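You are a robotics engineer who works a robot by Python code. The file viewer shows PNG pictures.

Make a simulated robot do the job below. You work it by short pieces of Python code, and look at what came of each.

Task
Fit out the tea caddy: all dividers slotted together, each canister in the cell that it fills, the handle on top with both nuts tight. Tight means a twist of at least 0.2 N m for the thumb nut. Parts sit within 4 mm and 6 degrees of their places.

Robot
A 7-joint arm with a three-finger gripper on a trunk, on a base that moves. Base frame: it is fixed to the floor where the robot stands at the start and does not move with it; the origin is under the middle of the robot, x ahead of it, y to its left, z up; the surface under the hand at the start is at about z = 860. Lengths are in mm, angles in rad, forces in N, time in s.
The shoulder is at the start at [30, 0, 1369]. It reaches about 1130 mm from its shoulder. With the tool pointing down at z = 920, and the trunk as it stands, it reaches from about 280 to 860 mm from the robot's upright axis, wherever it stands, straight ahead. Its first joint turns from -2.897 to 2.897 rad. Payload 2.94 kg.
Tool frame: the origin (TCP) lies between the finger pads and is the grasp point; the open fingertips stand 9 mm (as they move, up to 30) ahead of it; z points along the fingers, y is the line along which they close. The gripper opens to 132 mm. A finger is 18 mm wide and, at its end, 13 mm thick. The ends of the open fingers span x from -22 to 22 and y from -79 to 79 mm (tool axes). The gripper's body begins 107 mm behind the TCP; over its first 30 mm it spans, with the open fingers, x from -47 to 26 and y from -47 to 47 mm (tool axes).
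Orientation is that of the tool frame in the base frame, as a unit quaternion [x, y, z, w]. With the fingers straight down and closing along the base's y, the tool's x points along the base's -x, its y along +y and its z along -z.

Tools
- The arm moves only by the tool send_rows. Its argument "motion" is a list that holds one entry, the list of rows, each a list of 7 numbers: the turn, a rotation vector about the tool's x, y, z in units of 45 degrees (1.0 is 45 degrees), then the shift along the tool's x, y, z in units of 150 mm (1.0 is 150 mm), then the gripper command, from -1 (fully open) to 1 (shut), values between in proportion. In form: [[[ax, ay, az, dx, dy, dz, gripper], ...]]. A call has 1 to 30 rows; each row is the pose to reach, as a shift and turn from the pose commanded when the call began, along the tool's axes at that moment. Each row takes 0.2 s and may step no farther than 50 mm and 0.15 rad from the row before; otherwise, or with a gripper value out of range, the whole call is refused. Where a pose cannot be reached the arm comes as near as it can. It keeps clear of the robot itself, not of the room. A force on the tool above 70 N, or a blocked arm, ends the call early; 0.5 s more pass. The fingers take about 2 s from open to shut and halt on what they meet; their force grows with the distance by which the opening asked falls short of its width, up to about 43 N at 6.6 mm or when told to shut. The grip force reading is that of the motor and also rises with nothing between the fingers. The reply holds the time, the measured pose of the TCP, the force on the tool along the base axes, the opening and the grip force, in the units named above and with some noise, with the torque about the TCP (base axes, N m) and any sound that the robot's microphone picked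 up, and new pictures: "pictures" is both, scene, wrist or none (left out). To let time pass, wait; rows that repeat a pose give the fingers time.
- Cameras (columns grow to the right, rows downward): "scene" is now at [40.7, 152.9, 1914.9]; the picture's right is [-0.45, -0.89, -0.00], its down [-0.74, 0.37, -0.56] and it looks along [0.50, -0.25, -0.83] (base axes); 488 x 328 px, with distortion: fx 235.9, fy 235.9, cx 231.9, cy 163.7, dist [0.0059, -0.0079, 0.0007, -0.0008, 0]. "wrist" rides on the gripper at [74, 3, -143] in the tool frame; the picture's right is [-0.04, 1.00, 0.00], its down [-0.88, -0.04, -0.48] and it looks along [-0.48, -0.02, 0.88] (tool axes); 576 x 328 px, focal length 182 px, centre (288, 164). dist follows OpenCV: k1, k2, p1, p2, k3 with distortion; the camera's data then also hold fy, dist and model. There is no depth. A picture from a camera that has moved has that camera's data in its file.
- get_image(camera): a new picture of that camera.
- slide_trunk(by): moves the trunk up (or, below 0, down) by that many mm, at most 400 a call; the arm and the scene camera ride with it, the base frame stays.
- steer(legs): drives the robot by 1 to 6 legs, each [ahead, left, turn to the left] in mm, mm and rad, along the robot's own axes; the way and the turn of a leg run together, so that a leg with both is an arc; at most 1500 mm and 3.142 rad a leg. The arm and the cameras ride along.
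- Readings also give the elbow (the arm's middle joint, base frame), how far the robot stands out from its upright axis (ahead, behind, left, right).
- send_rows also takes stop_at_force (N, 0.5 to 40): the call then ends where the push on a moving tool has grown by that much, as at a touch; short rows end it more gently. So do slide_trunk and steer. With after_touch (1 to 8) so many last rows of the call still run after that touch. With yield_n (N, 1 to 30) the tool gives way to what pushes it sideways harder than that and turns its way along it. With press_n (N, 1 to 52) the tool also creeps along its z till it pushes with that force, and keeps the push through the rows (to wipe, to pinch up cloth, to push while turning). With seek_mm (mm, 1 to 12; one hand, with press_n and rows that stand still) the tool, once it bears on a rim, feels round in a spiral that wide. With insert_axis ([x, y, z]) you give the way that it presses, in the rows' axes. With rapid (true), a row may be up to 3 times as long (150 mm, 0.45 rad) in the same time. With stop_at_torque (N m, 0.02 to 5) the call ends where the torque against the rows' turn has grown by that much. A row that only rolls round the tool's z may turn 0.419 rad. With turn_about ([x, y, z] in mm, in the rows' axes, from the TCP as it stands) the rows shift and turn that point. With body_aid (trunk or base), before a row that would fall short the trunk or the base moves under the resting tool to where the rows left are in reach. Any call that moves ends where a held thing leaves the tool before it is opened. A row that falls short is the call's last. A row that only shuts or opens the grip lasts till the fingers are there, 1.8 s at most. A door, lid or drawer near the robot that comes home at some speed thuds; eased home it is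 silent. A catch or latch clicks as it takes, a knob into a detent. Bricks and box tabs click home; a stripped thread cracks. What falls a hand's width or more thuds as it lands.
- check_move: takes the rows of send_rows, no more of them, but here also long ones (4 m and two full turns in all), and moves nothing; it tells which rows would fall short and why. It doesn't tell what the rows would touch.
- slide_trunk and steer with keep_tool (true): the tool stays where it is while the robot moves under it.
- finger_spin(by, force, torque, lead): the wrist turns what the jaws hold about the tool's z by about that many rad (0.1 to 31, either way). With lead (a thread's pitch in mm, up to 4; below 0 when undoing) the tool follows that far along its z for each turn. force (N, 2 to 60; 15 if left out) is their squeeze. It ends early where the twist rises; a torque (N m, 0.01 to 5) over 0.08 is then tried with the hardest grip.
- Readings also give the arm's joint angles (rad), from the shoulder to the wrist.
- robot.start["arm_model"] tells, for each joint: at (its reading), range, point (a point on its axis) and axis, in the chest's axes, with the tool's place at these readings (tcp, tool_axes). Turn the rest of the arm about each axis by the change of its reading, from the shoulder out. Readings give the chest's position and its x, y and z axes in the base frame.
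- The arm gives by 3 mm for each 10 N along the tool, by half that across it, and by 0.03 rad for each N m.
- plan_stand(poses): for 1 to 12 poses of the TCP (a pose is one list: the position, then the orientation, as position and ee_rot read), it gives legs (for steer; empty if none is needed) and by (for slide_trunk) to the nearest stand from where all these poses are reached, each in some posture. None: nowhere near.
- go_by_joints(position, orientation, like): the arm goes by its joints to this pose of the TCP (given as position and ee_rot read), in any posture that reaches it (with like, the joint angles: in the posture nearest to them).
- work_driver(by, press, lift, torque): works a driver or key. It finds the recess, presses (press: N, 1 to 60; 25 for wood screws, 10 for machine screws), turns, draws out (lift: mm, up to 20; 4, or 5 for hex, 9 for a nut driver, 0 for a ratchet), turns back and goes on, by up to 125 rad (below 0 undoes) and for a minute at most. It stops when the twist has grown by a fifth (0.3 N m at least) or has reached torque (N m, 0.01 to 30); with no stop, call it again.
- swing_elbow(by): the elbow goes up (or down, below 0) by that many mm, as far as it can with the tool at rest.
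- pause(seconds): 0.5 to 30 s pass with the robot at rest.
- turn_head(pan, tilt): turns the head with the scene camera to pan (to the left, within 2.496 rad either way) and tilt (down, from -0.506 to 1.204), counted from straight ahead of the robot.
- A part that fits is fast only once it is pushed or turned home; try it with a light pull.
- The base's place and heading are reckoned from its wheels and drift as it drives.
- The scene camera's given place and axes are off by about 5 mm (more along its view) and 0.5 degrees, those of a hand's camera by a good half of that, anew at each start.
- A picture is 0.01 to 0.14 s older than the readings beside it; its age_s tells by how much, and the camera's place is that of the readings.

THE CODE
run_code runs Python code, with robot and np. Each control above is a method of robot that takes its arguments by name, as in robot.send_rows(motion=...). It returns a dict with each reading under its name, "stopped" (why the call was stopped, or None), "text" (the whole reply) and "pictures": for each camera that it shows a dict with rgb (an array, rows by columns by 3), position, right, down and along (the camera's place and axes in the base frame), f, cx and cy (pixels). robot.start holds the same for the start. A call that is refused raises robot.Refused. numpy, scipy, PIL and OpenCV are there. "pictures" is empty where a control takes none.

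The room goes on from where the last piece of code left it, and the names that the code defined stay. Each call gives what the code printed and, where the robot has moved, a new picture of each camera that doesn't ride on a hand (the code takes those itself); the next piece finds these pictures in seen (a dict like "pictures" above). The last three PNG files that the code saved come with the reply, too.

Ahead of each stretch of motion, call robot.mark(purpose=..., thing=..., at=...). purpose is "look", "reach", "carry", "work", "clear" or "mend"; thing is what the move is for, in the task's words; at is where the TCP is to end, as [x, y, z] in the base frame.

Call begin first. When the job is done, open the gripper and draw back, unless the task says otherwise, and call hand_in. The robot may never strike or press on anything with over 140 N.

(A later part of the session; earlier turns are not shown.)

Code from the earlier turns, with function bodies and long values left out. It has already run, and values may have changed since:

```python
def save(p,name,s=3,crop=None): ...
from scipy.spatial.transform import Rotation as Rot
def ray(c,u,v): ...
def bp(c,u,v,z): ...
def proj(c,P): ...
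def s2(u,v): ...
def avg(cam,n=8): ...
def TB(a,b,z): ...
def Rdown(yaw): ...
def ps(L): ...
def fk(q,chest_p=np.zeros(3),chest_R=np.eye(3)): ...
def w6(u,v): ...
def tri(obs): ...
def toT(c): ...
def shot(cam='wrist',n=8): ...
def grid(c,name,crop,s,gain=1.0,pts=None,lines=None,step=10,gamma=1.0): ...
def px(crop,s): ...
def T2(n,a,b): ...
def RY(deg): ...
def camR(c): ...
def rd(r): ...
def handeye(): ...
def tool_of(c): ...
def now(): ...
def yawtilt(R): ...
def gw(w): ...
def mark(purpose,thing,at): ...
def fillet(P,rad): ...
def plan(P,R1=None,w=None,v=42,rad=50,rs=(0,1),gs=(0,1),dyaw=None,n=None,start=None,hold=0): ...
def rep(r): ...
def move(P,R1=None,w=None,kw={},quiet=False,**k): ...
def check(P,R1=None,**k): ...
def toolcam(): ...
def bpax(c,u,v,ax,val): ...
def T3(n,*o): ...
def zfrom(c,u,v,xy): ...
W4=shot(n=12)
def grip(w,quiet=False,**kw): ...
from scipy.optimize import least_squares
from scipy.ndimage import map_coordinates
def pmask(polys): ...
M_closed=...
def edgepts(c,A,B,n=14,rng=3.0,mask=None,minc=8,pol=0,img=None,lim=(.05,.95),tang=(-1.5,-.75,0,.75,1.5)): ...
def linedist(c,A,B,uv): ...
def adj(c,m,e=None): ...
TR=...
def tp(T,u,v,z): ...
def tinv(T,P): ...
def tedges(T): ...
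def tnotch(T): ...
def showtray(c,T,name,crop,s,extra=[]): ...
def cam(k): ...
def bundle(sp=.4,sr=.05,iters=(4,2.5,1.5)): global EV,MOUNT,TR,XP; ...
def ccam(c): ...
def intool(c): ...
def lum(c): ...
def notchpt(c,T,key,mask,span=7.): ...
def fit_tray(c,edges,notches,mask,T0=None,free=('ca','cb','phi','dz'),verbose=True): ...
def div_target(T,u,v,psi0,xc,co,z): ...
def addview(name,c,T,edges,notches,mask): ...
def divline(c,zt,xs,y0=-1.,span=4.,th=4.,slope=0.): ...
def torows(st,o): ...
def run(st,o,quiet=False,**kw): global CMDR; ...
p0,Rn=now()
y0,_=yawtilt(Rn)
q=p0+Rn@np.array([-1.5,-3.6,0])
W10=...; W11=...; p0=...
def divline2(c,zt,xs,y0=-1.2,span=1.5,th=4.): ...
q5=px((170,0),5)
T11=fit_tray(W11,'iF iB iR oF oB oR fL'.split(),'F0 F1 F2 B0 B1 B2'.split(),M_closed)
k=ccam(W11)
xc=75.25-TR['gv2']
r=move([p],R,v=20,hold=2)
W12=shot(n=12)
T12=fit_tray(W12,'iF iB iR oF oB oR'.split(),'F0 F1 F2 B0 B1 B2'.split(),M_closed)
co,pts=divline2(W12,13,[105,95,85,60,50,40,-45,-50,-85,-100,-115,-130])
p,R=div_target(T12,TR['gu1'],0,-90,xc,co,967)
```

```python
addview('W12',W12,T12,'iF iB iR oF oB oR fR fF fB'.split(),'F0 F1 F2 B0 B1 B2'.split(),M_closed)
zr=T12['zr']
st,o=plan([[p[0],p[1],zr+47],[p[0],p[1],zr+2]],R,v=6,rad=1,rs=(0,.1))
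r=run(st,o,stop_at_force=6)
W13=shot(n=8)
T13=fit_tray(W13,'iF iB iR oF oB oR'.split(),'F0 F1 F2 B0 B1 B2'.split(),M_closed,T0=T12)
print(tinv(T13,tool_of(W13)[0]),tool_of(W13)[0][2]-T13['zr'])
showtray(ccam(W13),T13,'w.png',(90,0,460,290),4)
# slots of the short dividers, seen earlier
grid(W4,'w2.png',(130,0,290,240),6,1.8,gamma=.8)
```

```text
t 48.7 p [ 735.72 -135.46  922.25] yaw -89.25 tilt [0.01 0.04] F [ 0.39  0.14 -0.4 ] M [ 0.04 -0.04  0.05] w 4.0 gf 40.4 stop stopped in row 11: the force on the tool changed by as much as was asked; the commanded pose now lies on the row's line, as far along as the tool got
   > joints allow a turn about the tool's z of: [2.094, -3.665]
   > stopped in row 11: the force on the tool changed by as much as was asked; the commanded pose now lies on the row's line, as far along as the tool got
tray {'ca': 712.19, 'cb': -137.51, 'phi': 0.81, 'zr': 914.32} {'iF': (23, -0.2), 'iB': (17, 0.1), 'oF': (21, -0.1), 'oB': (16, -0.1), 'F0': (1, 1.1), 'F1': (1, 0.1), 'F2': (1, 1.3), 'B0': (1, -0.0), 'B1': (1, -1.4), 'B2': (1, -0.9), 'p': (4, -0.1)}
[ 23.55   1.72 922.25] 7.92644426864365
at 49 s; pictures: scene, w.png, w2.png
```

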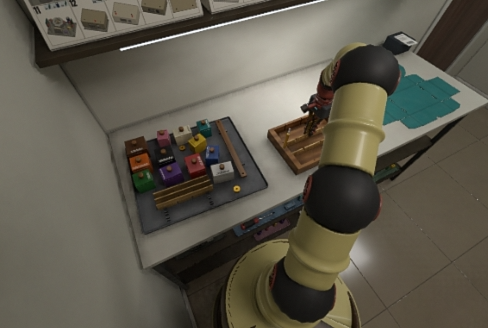

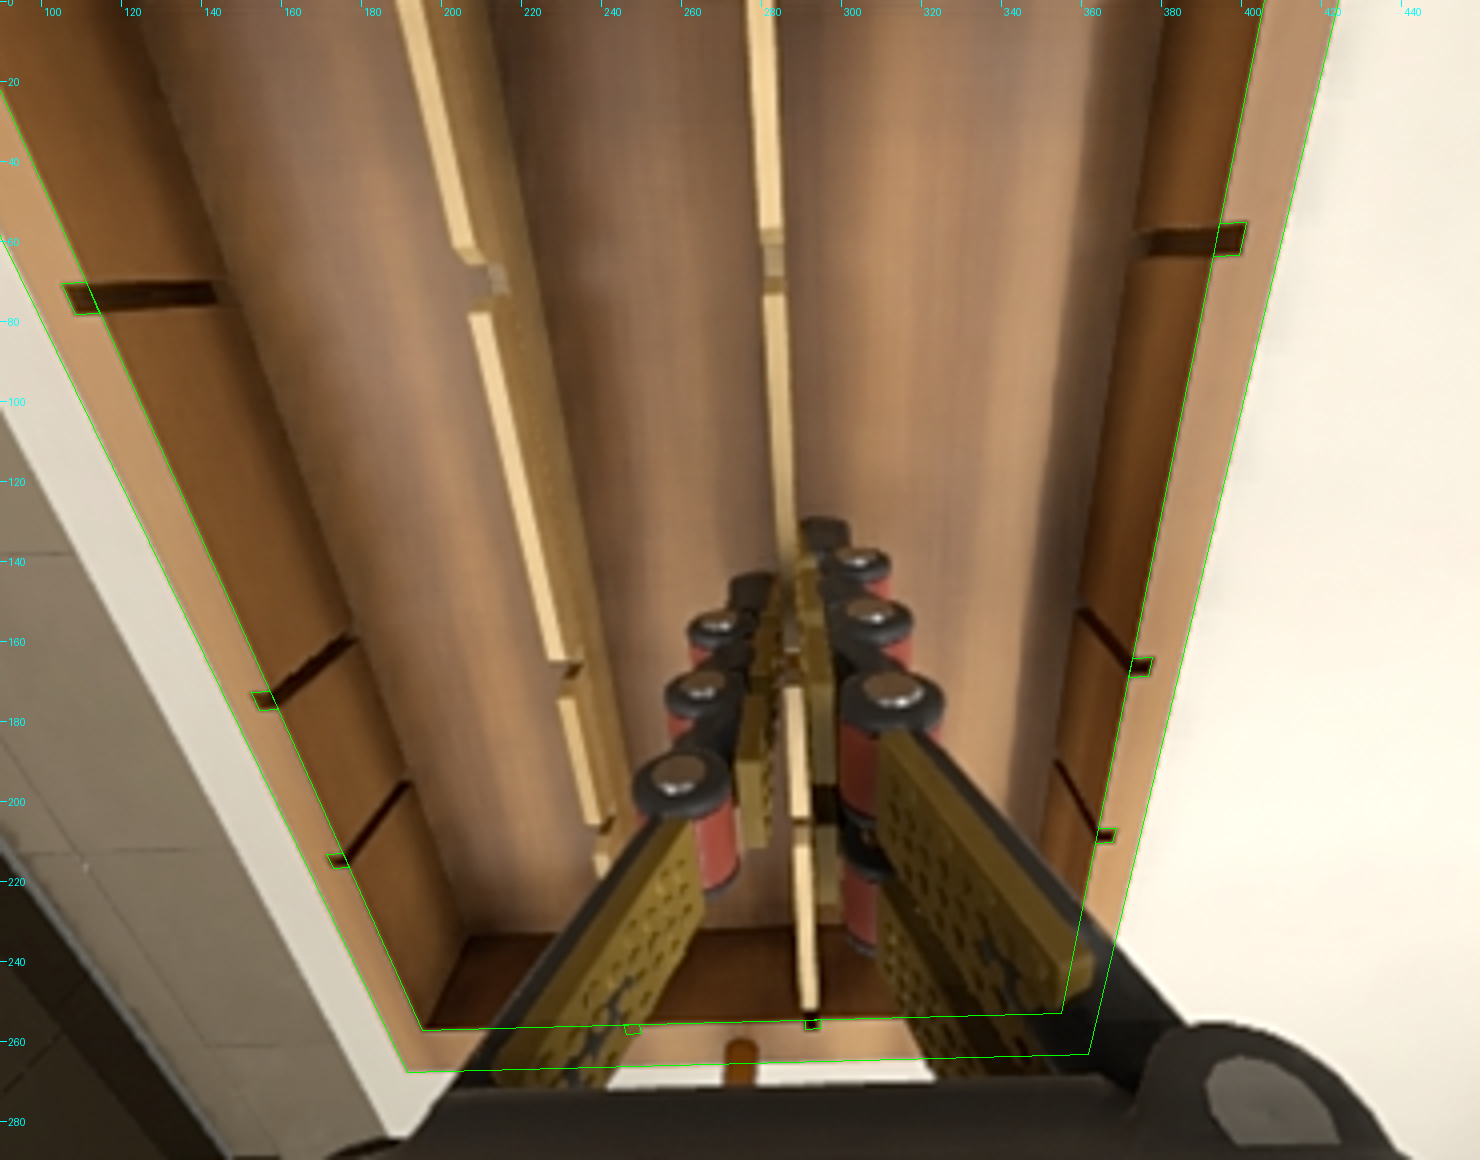

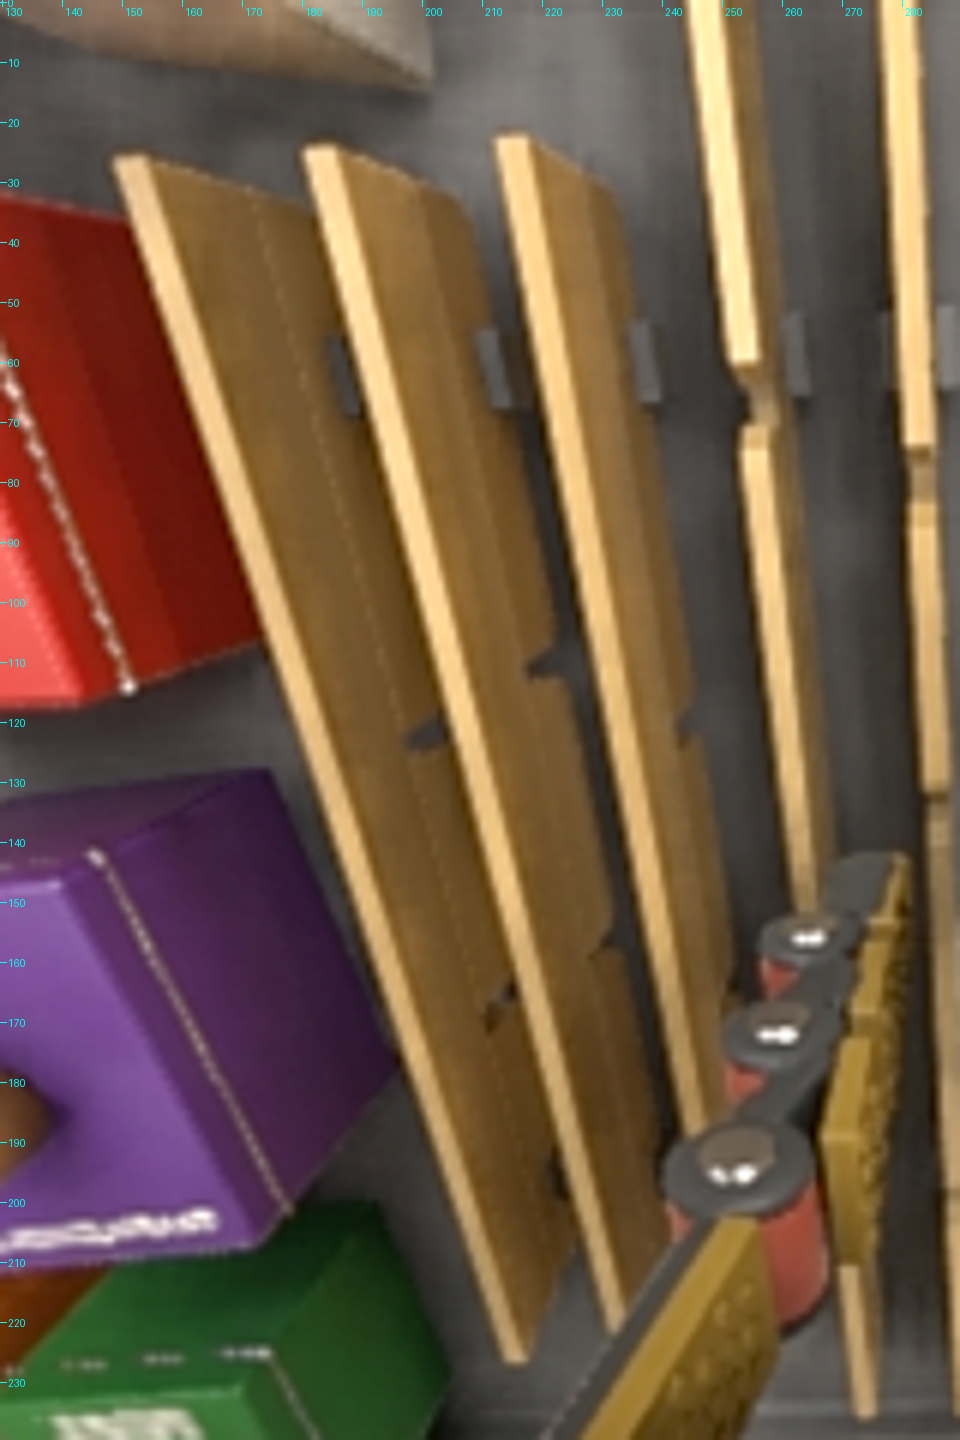

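```python
k=cam('W4'); q6=px((130,0),6)
for n,a0,pp in (('S1',683.7,[(512,137),(680,735)]),('S2',708.7,[(320,146),(535,668),(597,952)]),('S3',733.7,[(130,156),(415,740),(492,1020),(516,1360)])):
    out=[]
    for uv in pp:
        d=ray(k,*q6(*uv)); p_=k['position']; nrm=np.array([1,-.045,0]); t=((np.array([a0-1.5*(uv[1]>300 and uv[1]<1300),464.6,0])-p_)@nrm)/(d@nrm); out.append((p_+t*d).round(0))
    print(n,out)
p0,_=now()
mark('clear','second long divider',[p0[0],p0[1],1000])
r=grip(11,quiet=True)
mark('reach','short divider',[684,470,925])
r=move([[p0[0],p0[1],1100],[715,60,1105],[684,470,1040],[684,470,956]],RY(-92.6),rad=70,rs=(.2,.8),hold=2)
W14=shot(n=10)
co,pts=divline(W14,44,[100,90,75,60,45,30,-85,-100]); print(co*[57.3,1],pts.T)
grid(W14,'w.png',(200,0,420,280),5,1.6)
```

```text
S1 [array([679., 358., 909.]), array([681., 444., 881.])]
S2 [array([704., 356., 909.]), array([706., 429., 880.]), array([708., 488., 880.])]
S3 [array([729., 355., 910.]), array([731., 440., 882.]), array([734., 501., 883.]), array([739., 572., 911.])]
t 55.0 p [683.35 470.08 956.57] yaw -92.74 tilt [ 0.2  -0.28] F [-0.67 -0.8  -0.2 ] M [0.02 0.   0.01] w 10.9 gf 0.0 stop None
   > mean force: [0.22, 0.13, -0.15]
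   > joints allow a turn about the tool's z of: [1.047, -4.887]
[0.08 0.41] [[ 100.     90.     75.     60.     45.     30.    -85.   -100.  ]
 [   0.51    0.53    0.49    0.57    0.46    0.46    0.36    0.18]
 [   4.27    4.4     4.41    4.46    4.4     4.35    3.79    4.08]
 [  62.51   81.83   83.02   81.97   67.63   51.34   47.18   58.97]]
at 55 s; pictures: scene, w.png
```

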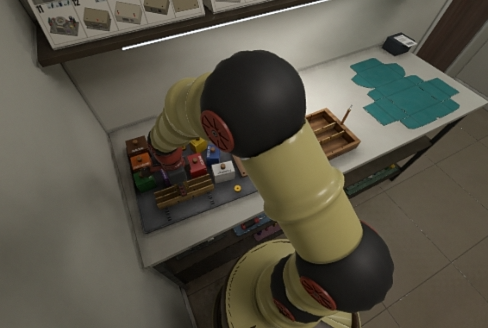

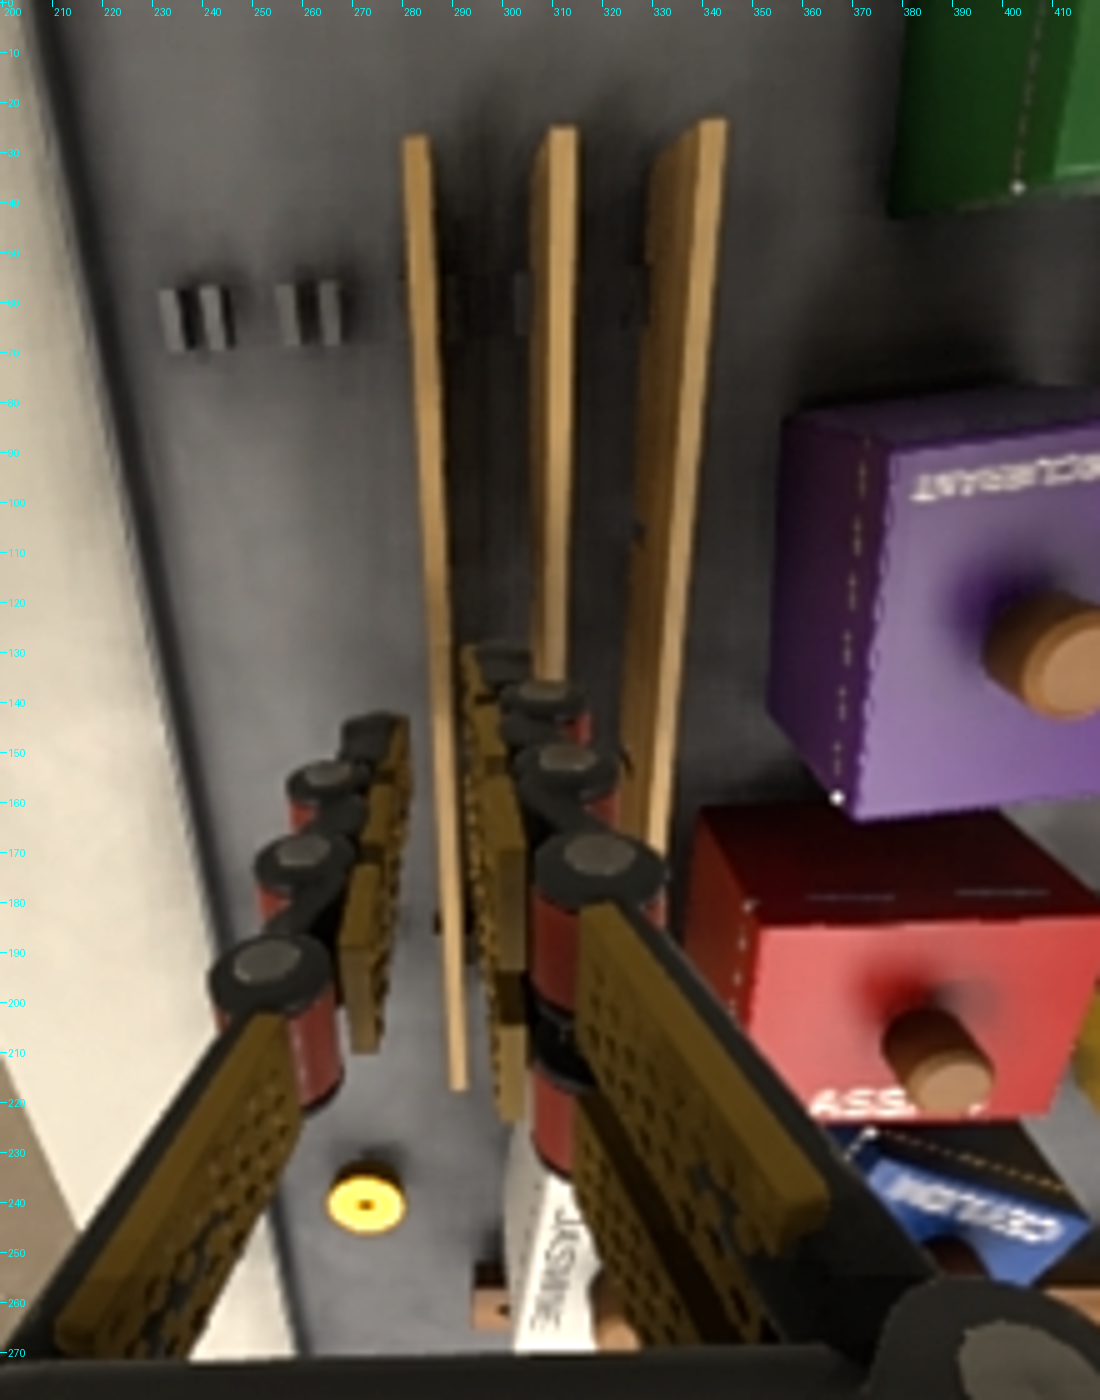

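```python
def divends(c,co,zt,guess,span=9):
    k=intool(c); I=c['rgb'].astype(float); out=[]
    for x0 in guess:
        xs=x0+np.arange(-span,span+.01,.05); pr=np.zeros((len(xs),3))
        for dy in (-.7,0,.7):
            uv=proj(k,np.c_[xs,np.polyval(co,xs)+dy,np.full(len(xs),zt)])
            for ch in range(3): pr[:,ch]+=map_coordinates(I[...,ch],[uv[:,1],uv[:,0]],order=3,mode='nearest')/3
        g=np.linalg.norm(np.gradient(pr,axis=0),axis=1); j=int(np.argmax(g)); lo=hi=j
        while lo>0 and g[lo-1]>.5*g[j]: lo-=1
        while hi<len(g)-1 and g[hi+1]>.5*g[j]: hi+=1
        w=g[lo:hi+1]-.5*g[j]; out.append(w@xs[lo:hi+1]/w.sum())
    return np.array(out)
LS=214.5
def short_pose(c,co,zt,xc=-5.5):
    e=divends(c,co,zt,[xc+107,xc-107]); k=intool(c); cp=k['position']; s=LS/(e[0]-e[1])
    z=cp[2]+(zt-cp[2])*s; e2=cp[0]+(e-cp[0])*s; print('ends',e,'-> zt %.1f'%z,'xc %.2f'%e2.mean()); return z,e2.mean()
zt,xc=short_pose(W14,co,44)
def pick_short(zt,xc,co):
    p0,Rn=now(); y0,_=yawtilt(Rn); q=p0+Rn@np.array([xc+5.5,co[1]+.5,0]); d=zt-12.5
    r=move([[q[0],q[1],p0[2]-9],[q[0],q[1],p0[2]-d]],RY(y0-np.degrees(co[0])),v=8,rad=5,rs=(0,.3),kw=dict(stop_at_force=6))
    if r['stopped']: return False
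    grip(0); return True
def carry_short(i):
    p0,Rn=now(); tgt=tp(TR,-5.5,TR['gv%d'%i],TR['zr']+66)
    mark('carry','short divider',[tgt[0],tgt[1],932])
    return move([[p0[0],p0[1],1030],[700,130,1112],[tgt[0],tgt[1]-(15 if i==2 else 0),1112],tgt],RY(.85),rad=55,rs=(.15,.7),hold=2)
if 38<zt<50 and pick_short(zt,xc,co):
    carry_short(0)
    W15=shot(n=12)
    T15=fit_tray(W15,'iB iR iL oB oR oL'.split(),'L0 L1 R0 R1 B1 B2'.split(),M_closed)
    showtray(ccam(W15),T15,'w.png',(150,0,576,280),4)
```

```text
ends [ 103.19 -111.85] -> zt 43.5 xc -4.13
t 56.9 p [683.87 471.62 925.34] yaw -92.50 tilt [-0.29 -0.12] F [0.8  0.05 0.5 ] M [ 0.01 -0.   -0.03] w 10.9 gf 0.0 stop None
   > joints allow a turn about the tool's z of: [1.047, -4.887]
t 58.0 p [684.79 472.19 926.33] yaw -92.60 tilt [-0.18 -0.11] F [0.22 0.39 0.3 ] M [ 0.06  0.   -0.04] w 4.0 gf 40.9 stop None
   > mean force: [-0.06, 0.23, -0.08]
   > joints allow a turn about the tool's z of: [1.047, -4.887]
t 64.1 p [ 710.45 -202.7   980.32] yaw 0.49 tilt [-0.04 -0.25] F [-0.44  0.31  0.9 ] M [-0.02  0.03  0.02] w 4.0 gf 40.2 stop None
   > mean force: [-0.03, -0.1, -0.3]
   > joints allow a turn about the tool's z of: [3.84, -2.094]
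tray {'ca': 713.72, 'cb': -138.51, 'phi': 0.78, 'zr': 914.92} {'iB': (10, 0.3), 'iR': (22, 0.2), 'iL': (24, -0.1), 'oB': (9, 0.2), 'oR': (22, -0.1), 'oL': (23, 0.2), 'L0': (1, 0.2), 'L1': (1, -1.2), 'R0': (1, 0.3), 'R1': (1, -0.9), 'B2': (1, -0.6), 'p': (4, -0.0)}
at 64 s; pictures: scene, w.png
```

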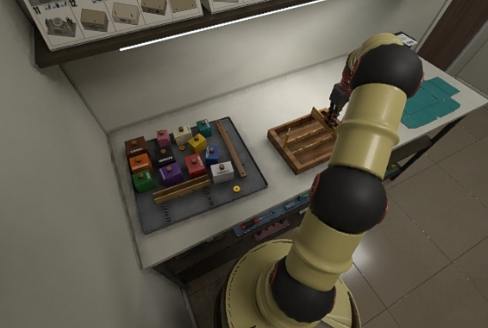

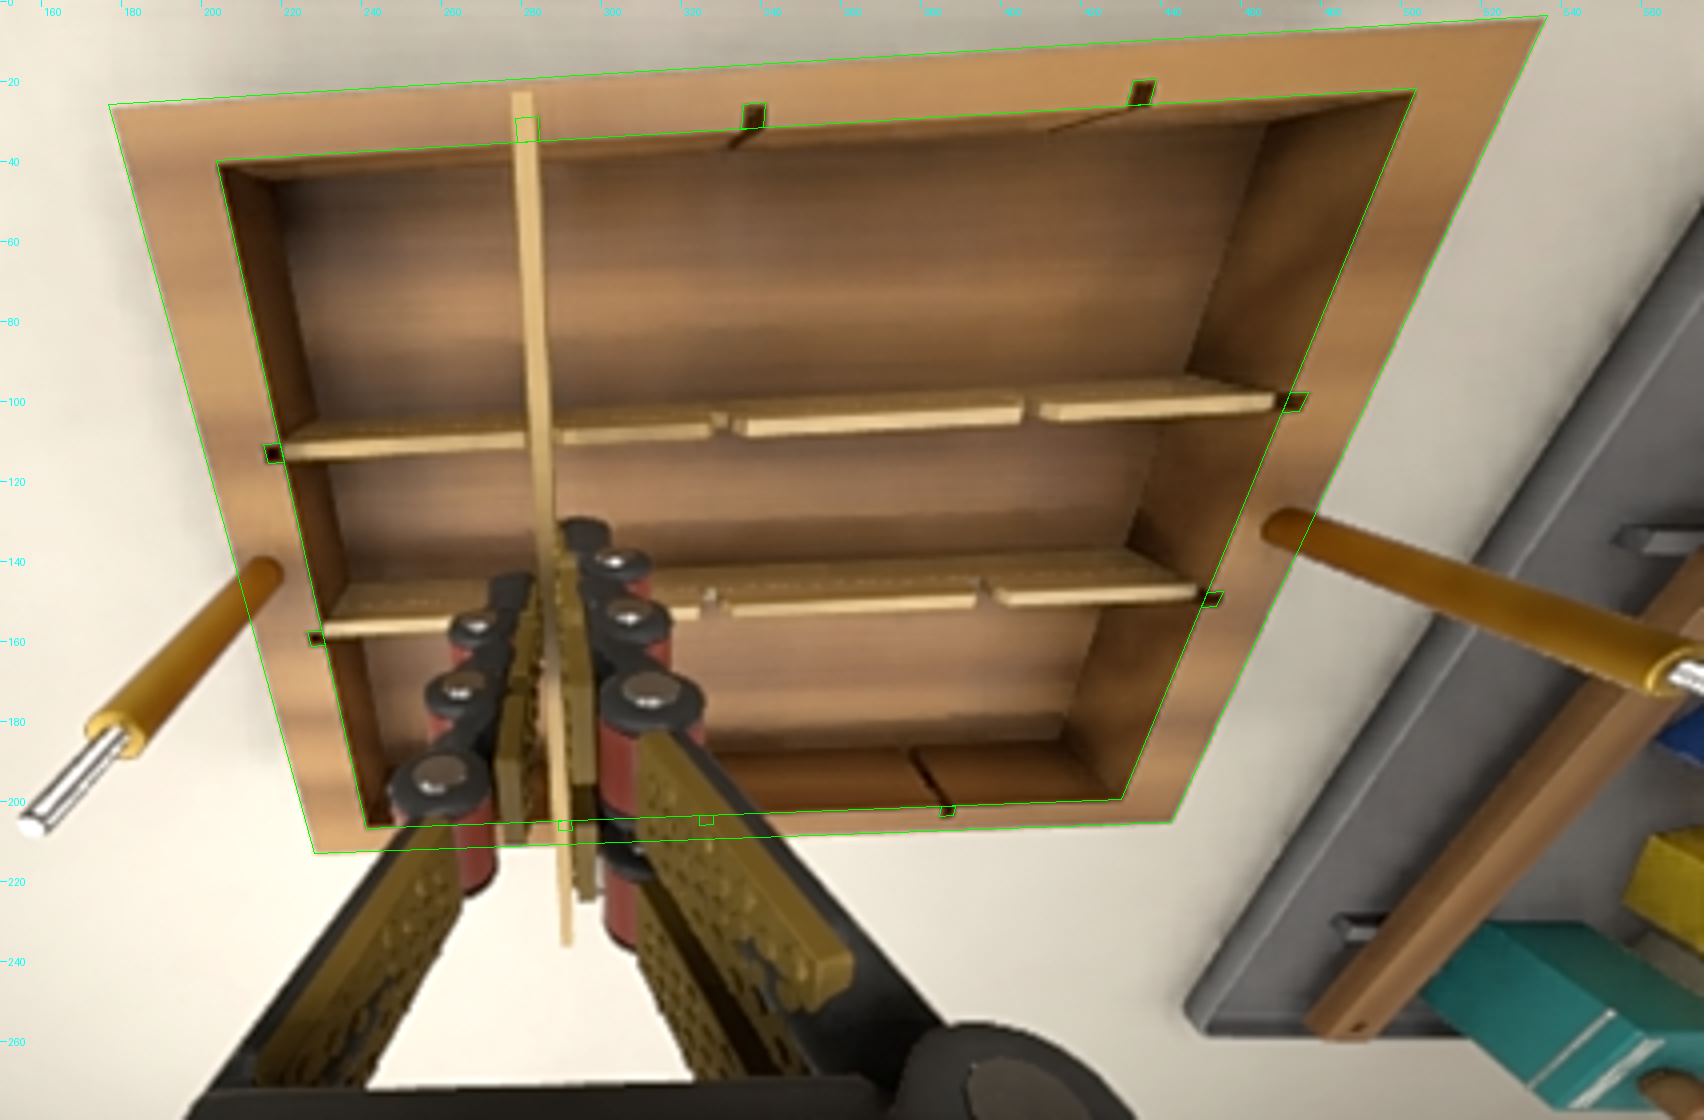

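```python
addview('W15',W15,T15,'iF iB iR iL oF oB oR oL fR fL fB'.split(),'L0 L1 R0 R1 F1 F2 B2'.split(),M_closed)
res=bundle(sp=1.1,sr=.08,iters=(1.5,))
def place_short(c,i,notches):
    T=fit_tray(c,'iF iB iR iL oF oB oR oL'.split(),notches.split(),M_closed)
    co,pts=divline2(c,12.5,[92,80,70,60,50,40,-45,-55,-85,-95,-104],y0=-.4); print(co*[57.3,1],pts[:,1:].T)
    zt,xc=short_pose(c,co,12.5,xc=-5.5)
    p,R=div_target(T,0,TR['gv%d'%i],0,xc,co,967); print(p,yawtilt(R)[0],'now',now()[0],yawtilt(now()[1]))
    return T,p,R,zt
T15,p,R,zt=place_short(W15,0,'L0 L1 R0 R1 F1 F2 B2')
```

```text
{'ca': 713.36, 'cb': -138.02, 'phi': 0.83, 'hu': 104.16, 'hv': 139.45, 'ou': 115.99, 'ov': 161.36, 'zr': 914.72, 'zf': 875.55, 'zt': 867.37, 'gu0': -35.29, 'gu1': 23.73, 'gv0': -64.69, 'gv1': -11.92, 'gv2': 76.81, 'gd': 4.72}
sd [0.55 0.53 0.13 0.45 0.6  0.5  0.69 3.21 3.27 3.63 0.25 0.27 0.32 0.16 0.37 0.12]
mount [ 0.01 -0.22 -0.    1.16 -0.91 -0.72] [0.05 0.09 0.12 0.58 1.53 2.69]
{'W2': array([-0.04, -0.02, -0.04, -0.01, -0.39, -0.07]), 'W3': array([-0.01, -0.01,  0.02,  0.35, -0.27, -0.18]), 'W4': array([ 0.  ,  0.01, -0.01, -1.12, -0.25,  0.2 ]), 'W5': array([ 0.01, -0.01, -0.01,  0.41,  0.76,  0.15]), 'W6': array([-0.01, -0.02,  0.  ,  1.  ,  0.57, -1.03]), 'W7': array([-0.06,  0.02,  0.07, -1.62, -1.59,  0.65]), 'W8': array([ 0.03,  0.01,  0.03,  0.25,  0.57, -0.12]), 'W11': array([-0.03,  0.  , -0.04,  0.39,  0.03, -0.07]), 'W12': array([ 0.04,  0.  , -0.05,  0.05, -0.06,  0.38]), 'W15': array([ 0.02, -0.01,  0.04, -0.46,  0.17, -0.08])}
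{'S1r': array([678.78, 357.07, 908.62]), 'S3l': array([738.12, 571.67, 911.24]), 'L2l': array([665.48, 611.71, 897.75]), 'L2s': array([654.88, 384.4 , 900.31]), 'L1s': array([630.45, 397.68, 900.14]), 'postL': array([ 711.49,   14.75, 1001.16])}
tray {'ca': 713.83, 'cb': -138.33, 'phi': 0.78, 'zr': 914.71} {'iF': (22, 0.2), 'iB': (10, 0.0), 'iR': (22, 0.2), 'iL': (23, -0.0), 'oF': (23, 0.0), 'oB': (9, -0.0), 'oR': (22, 0.1), 'oL': (23, -0.0), 'L0': (1, -0.5), 'L1': (1, -0.6), 'R0': (1, -0.2), 'R1': (1, -0.5), 'F1': (1, -1.2), 'F2': (1, 0.1), 'B2': (1, -0.0), 'p': (4, -0.0)}
[-0.07 -0.3 ] [[-0.41 -0.36 -0.36 -0.4  -0.32 -0.41 -0.31 -0.22  0.24 -0.08 -0.27]
 [ 3.95  3.97  3.85  3.85  4.28  3.77  4.08  4.65  4.87  3.65  3.71]]
ends [ 101.11 -112.01] -> zt 13.5 xc -5.97
[ 708.73 -202.8   967.  ] 0.7075024102892754 now [ 710.45 -202.7   980.32] (np.float64(0.4934973968001078), array([-0.04, -0.25]))
at 64 s; pictures: none, as the robot has not moved
```

```python
def insert_short(T,p,R,zt,f=6):
    zr=T['zr']; zc=zr+zt+43
    st,o=plan([[p[0],p[1],zc+3],[p[0],p[1],zc-44]],R,v=6,rad=1,rs=(0,.12))
    r=run(st,o,stop_at_force=f); c=shot(n=8)
    T2=fit_tray(c,'iF iB iR iL oF oB oR oL'.split(),'L0 L1 R0 R1'.split(),M_closed,T0=T)
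    print('tool in tray',tinv(T2,tool_of(c)[0]),'divider top over rim %.1f'%(tool_of(c)[0][2]-T2['zr']-zt)); return c,T2
W16,T16=insert_short(T15,p,R,zt)
showtray(ccam(W16),T16,'w.png',(150,0,576,280),4)
```

```text
t 66.1 p [ 707.83 -203.61  957.87] yaw 0.98 tilt [-0.19 -0.37] F [-0.06 -0.28  0.7 ] M [-0.06 -0.03 -0.02] w 4.0 gf 40.4 stop stopped in row 7: the force on the tool changed by as much as was asked; the commanded pose now lies on the row's line, as far along as the tool got
   > joints allow a turn about the tool's z of: [3.84, -2.094]
   > stopped in row 7: the force on the tool changed by as much as was asked; the commanded pose now lies on the row's line, as far along as the tool got
tray {'ca': 712.9, 'cb': -138.95, 'phi': 0.88, 'zr': 914.79} {'iF': (22, 0.4), 'iB': (9, 0.2), 'iR': (21, 0.2), 'iL': (23, -0.0), 'oF': (22, -0.1), 'oB': (9, 0.1), 'oR': (22, 0.1), 'oL': (23, -0.0), 'L0': (1, -0.6), 'L1': (1, -0.7), 'R0': (1, -0.5), 'R1': (1, -1.9), 'p': (4, -0.0)}
tool in tray [ -6.05 -64.57 957.87] divider top over rim 29.6
at 66 s; pictures: scene, w.png
```

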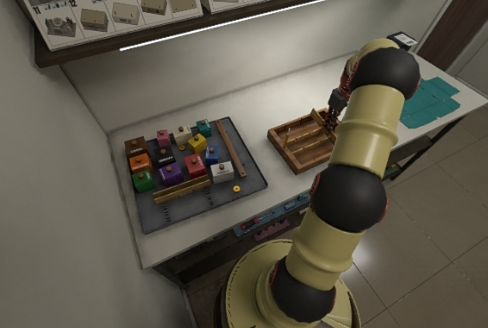

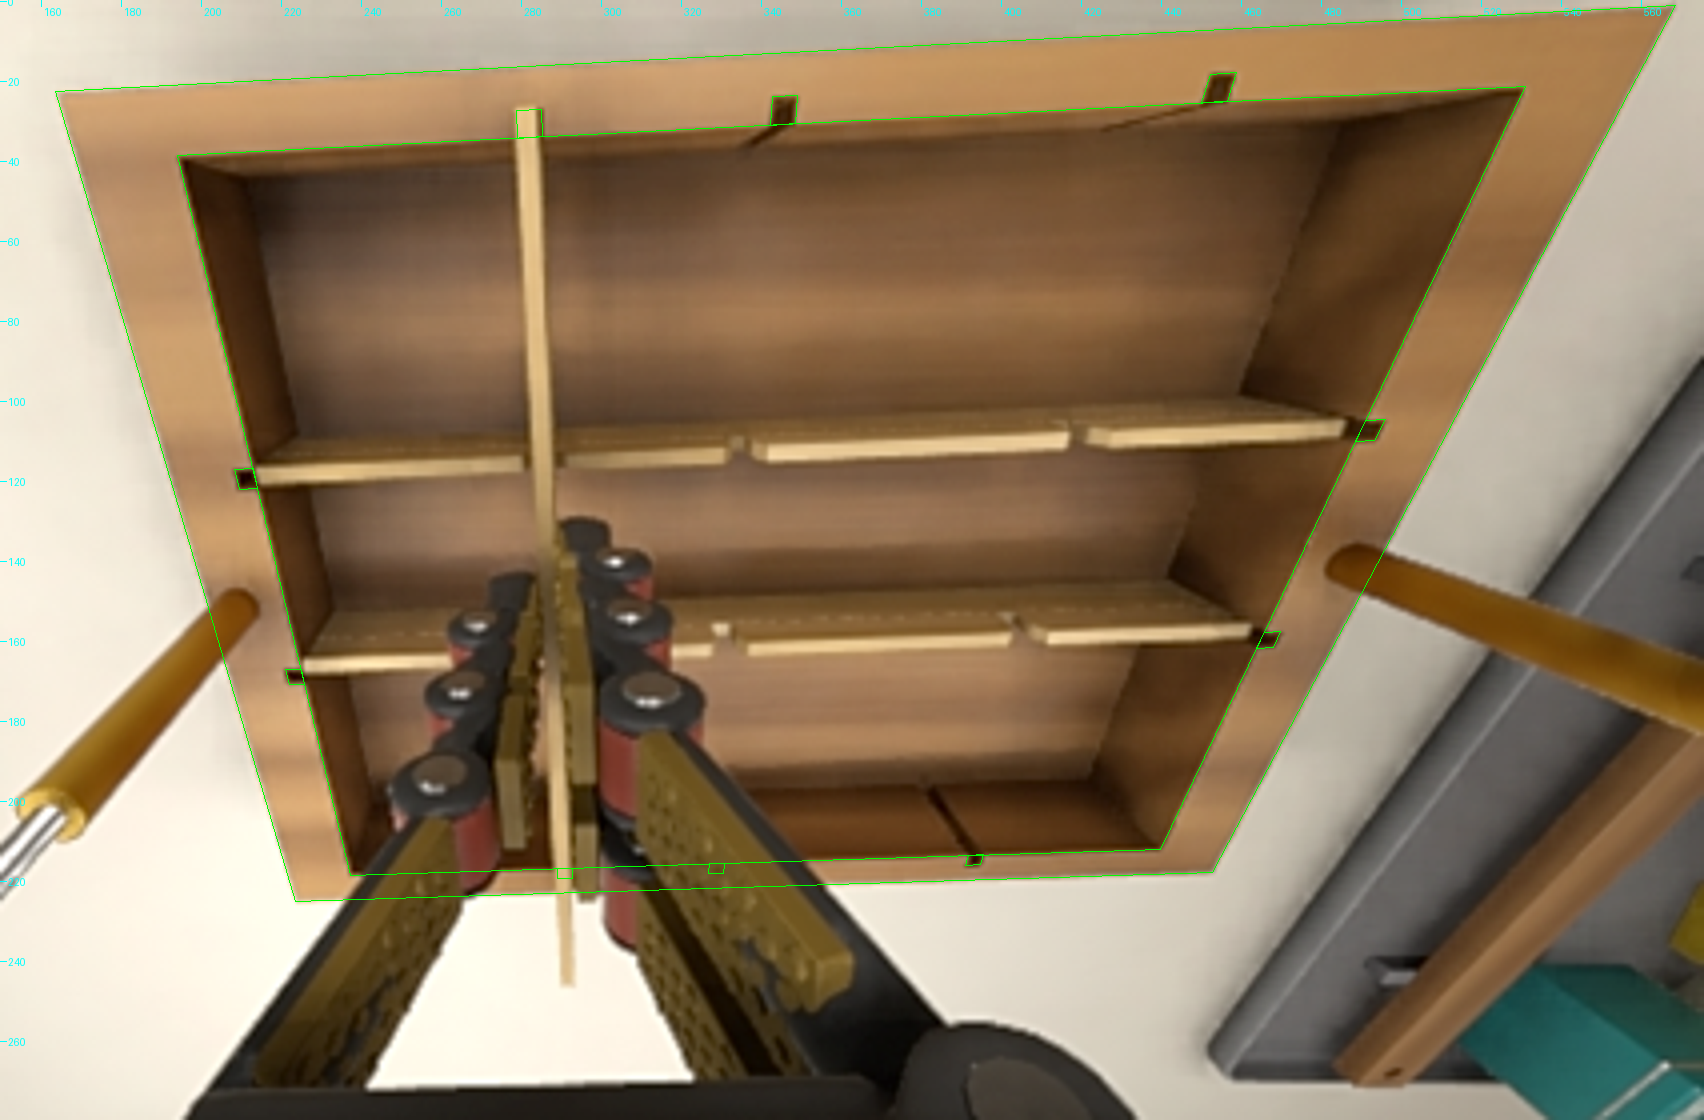

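```python
k=intool(W16); cp=k['position']; print(cp)
co16,pts=divline2(W16,12.5,[92,80,70,60,50,40,-55,-85,-95,-104,-115],y0=-.4); print(co16*[57.3,1],pts[:,1:].T)
e15=divends(W15,np.array([-.001,-.3]),12.5,[101,-112]); e16=divends(W16,co16,12.5,[99,-126]); print(e15,e16)
def seen_x(P): return cp[0]+(P[0]-cp[0])*(12.5-cp[2])/(P[1]-cp[2])
for piv in (15,20,25):
  for a in (3,4,5,6):
    c_,s_=np.cos(np.radians(a)),np.sin(np.radians(a)); o=[]
    for x in (101.28,-113.2):
        d=np.array([x,13.5-piv]); o.append(seen_x(np.array([c_*d[0]-s_*d[1],s_*d[0]+c_*d[1]+piv])))
    print(piv,a,np.array(o))
S16=shot('scene',12)
grid(W16,'w.png',(262,10,302,50),22,1.2); grid(W16,'w2.png',(265,180,315,255),14,1.2,gamma=.8); grid(S16,'s.png',(290,90,360,160),14,1.3)
```

```text
[  74.65    4.13 -143.91]
[ 0.13 -0.24] [[-0.01 -0.02 -0.11 -0.12 -0.07 -0.18 -0.38 -0.48 -0.53 -0.41 -0.44]
 [ 3.89  3.89  3.68  3.83  4.06  4.13  4.69  4.15  4.66  4.26  4.44]]
[ 101.11 -112.01] [  98.94 -130.16]
15 3 [ 100.19 -119.06]
15 4 [  99.84 -121.46]
15 5 [  99.47 -123.89]
15 6 [  99.07 -126.33]
20 3 [ 100.44 -118.78]
20 4 [ 100.17 -121.08]
20 5 [  99.87 -123.4 ]
20 6 [  99.55 -125.73]
25 3 [ 100.69 -118.5 ]
25 4 [ 100.5 -120.7]
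25 5 [ 100.28 -122.91]
25 6 [ 100.04 -125.13]
at 66 s; pictures: w.png, w2.png, s.png
```

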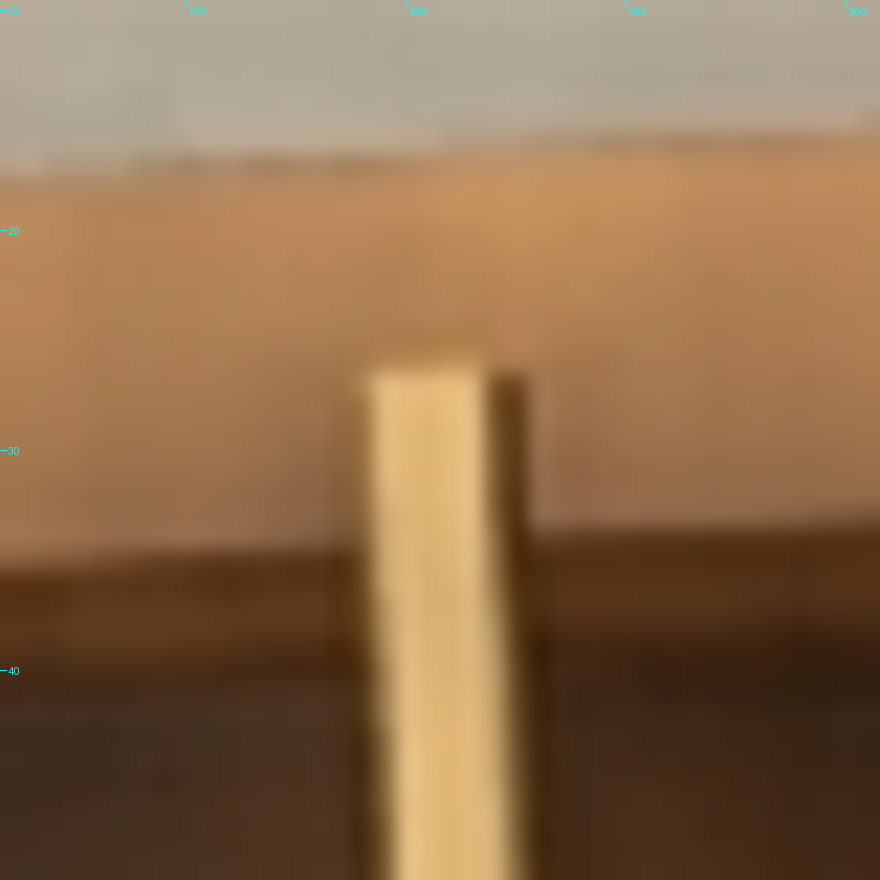

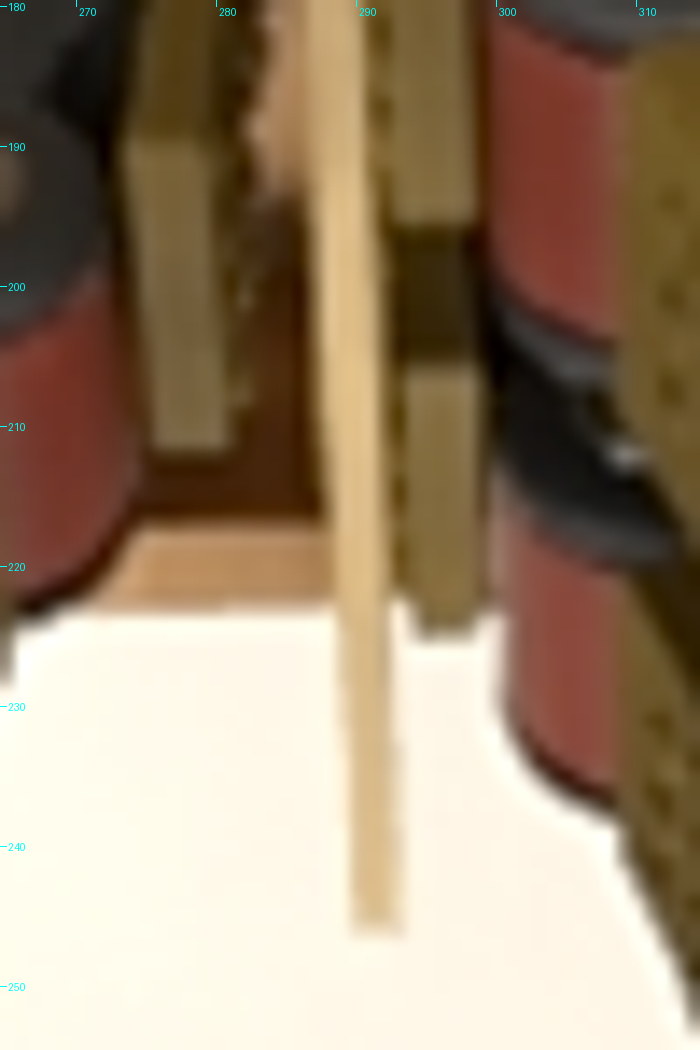

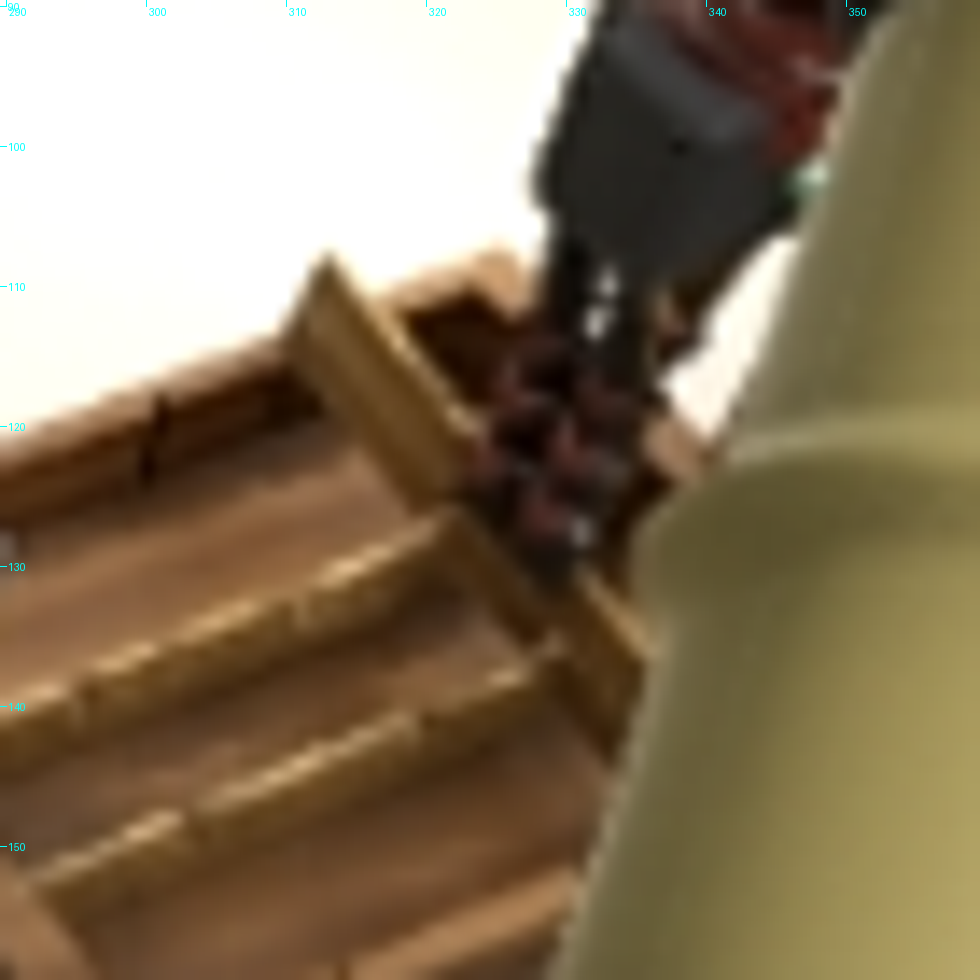

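```python
def divpts(a,piv,P0):
    c_,s_=np.cos(np.radians(a)),np.sin(np.radians(a)); d=np.array(P0,float)-[0,piv]
    return np.array([c_*d[0]-s_*d[1],s_*d[0]+c_*d[1]+piv])
s=least_squares(lambda q:[seen_x(divpts(q[0],q[1],(101.28,13.5)))-e16[0],seen_x(divpts(q[0],q[1],(-113.2,13.5)))-e16[1]],[7,18]); al,piv=s.x; print(al,piv)
p0,Rn=now()
for nm,P in dict(fb=(-113.2,56.5),nb=(101.3,56.5),c=(-5.97,13.5)).items():
    q=divpts(al,piv,P); print(nm,q,tinv(T16,p0+Rn@[q[0],-.3,q[1]])-[0,0,T16['zr']])
# divider frame in the tool: origin top middle, x along, z down
q=divpts(al,piv,(-5.97,13.5)); Dt=np.array([q[0],-.25,q[1]]); DR=Rot.from_euler('y',-al,degrees=True).as_matrix()
print(DR@[1,0,0])
def tool_for(T,i,h,pitch=0,dv=0,dyaw=0,du=0,pivot=(0,0,0)):
    """divider's top middle h over the rim; pitch>0: near end lower"""
    Rd=RY(T['phi'])@Rot.from_euler('y',-pitch,degrees=True).as_matrix(); o=tp(T,du,TR['gv%d'%i]+dv,T['zr']+h)
    pv=o+Rd@np.array(pivot,float); Rz=Rot.from_euler('z',dyaw,degrees=True).as_matrix(); Rd=Rz@Rd; o=pv+Rz@(o-pv)
    R=Rd@DR.T; return o-R@Dt,R
pt,Rt=tool_for(T16,0,41.5,pitch=2,du=-.5); print(pt,yawtilt(Rt),p0)
mark('mend','short divider',pt)
r=move([pt],Rt,n=5,hold=2,kw=dict(stop_at_force=7))
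W17=shot(n=10); T17=fit_tray(W17,'iF iB iR iL oF oB oR oL'.split(),'L0 L1 R0 R1 F1 F2'.split(),M_closed,T0=T16)
print(divends(W17,co16,12.5,[99,-130]))
co17,pts=divline2(W17,12.5,[92,80,70,60,50,40,-55,-85,-95,-104,-115],y0=-.4); print(co17*[57.3,1],pts[:,1:].T)
print(tool_for(T17,0,41.5,pitch=2,du=-.5)[0],yawtilt(tool_for(T17,0,41.5,pitch=2)[1]))
showtray(ccam(W17),T17,'w.png',(150,0,576,280),4); grid(W17,'w2.png',(262,10,302,70),16,1.2)
```

```text
7.905720928065068 20.445729905092325
fb [-117.08   40.59] [111.29 -64.52   3.25]
nb [95.38 70.09] [-100.97  -64.82  -27.64]
c [-4.96 12.74] [ -1.01 -64.82  30.36]
[0.99 0.   0.14]
[ 709.76 -203.44  969.48] (np.float64(0.875032088135424), array([0.  , 5.91])) [ 707.83 -203.61  957.87]
t 67.6 p [ 708.32 -202.57  968.36] yaw 0.76 tilt [-0.17  6.42] F [ 0.69 -0.14  0.2 ] M [-0.04 -0.04  0.  ] w 4.0 gf 40.5 stop None
   > mean force: [0.25, 0.07, -0.22]
   > joints allow a turn about the tool's z of: [3.665, -2.094]
tray {'ca': 712.92, 'cb': -137.86, 'phi': 0.71, 'zr': 914.17} {'iF': (22, 0.1), 'iB': (8, 0.3), 'iR': (21, 0.2), 'iL': (23, -0.1), 'oF': (23, 0.1), 'oB': (8, 0.1), 'oR': (21, -0.1), 'oL': (23, -0.1), 'L0': (1, -0.1), 'L1': (1, -1.4), 'R0': (1, -0.7), 'R1': (1, -2.3), 'F1': (1, 0.2), 'F2': (1, 0.6), 'p': (4, -0.0)}
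[  98.83 -130.28]
[ 0.13 -0.26] [[-0.06 -0.   -0.13 -0.14 -0.16 -0.18 -0.38 -0.58 -1.48 -0.46 -0.48]
 [ 3.55  4.01  3.74  3.65  3.78  4.13  4.66  4.4   3.89  4.27  4.35]]
[ 709.6  -202.35  968.86] (np.float64(0.7093161339233075), array([-0.  ,  5.91]))
at 68 s; pictures: scene, w.png, w2.png
```

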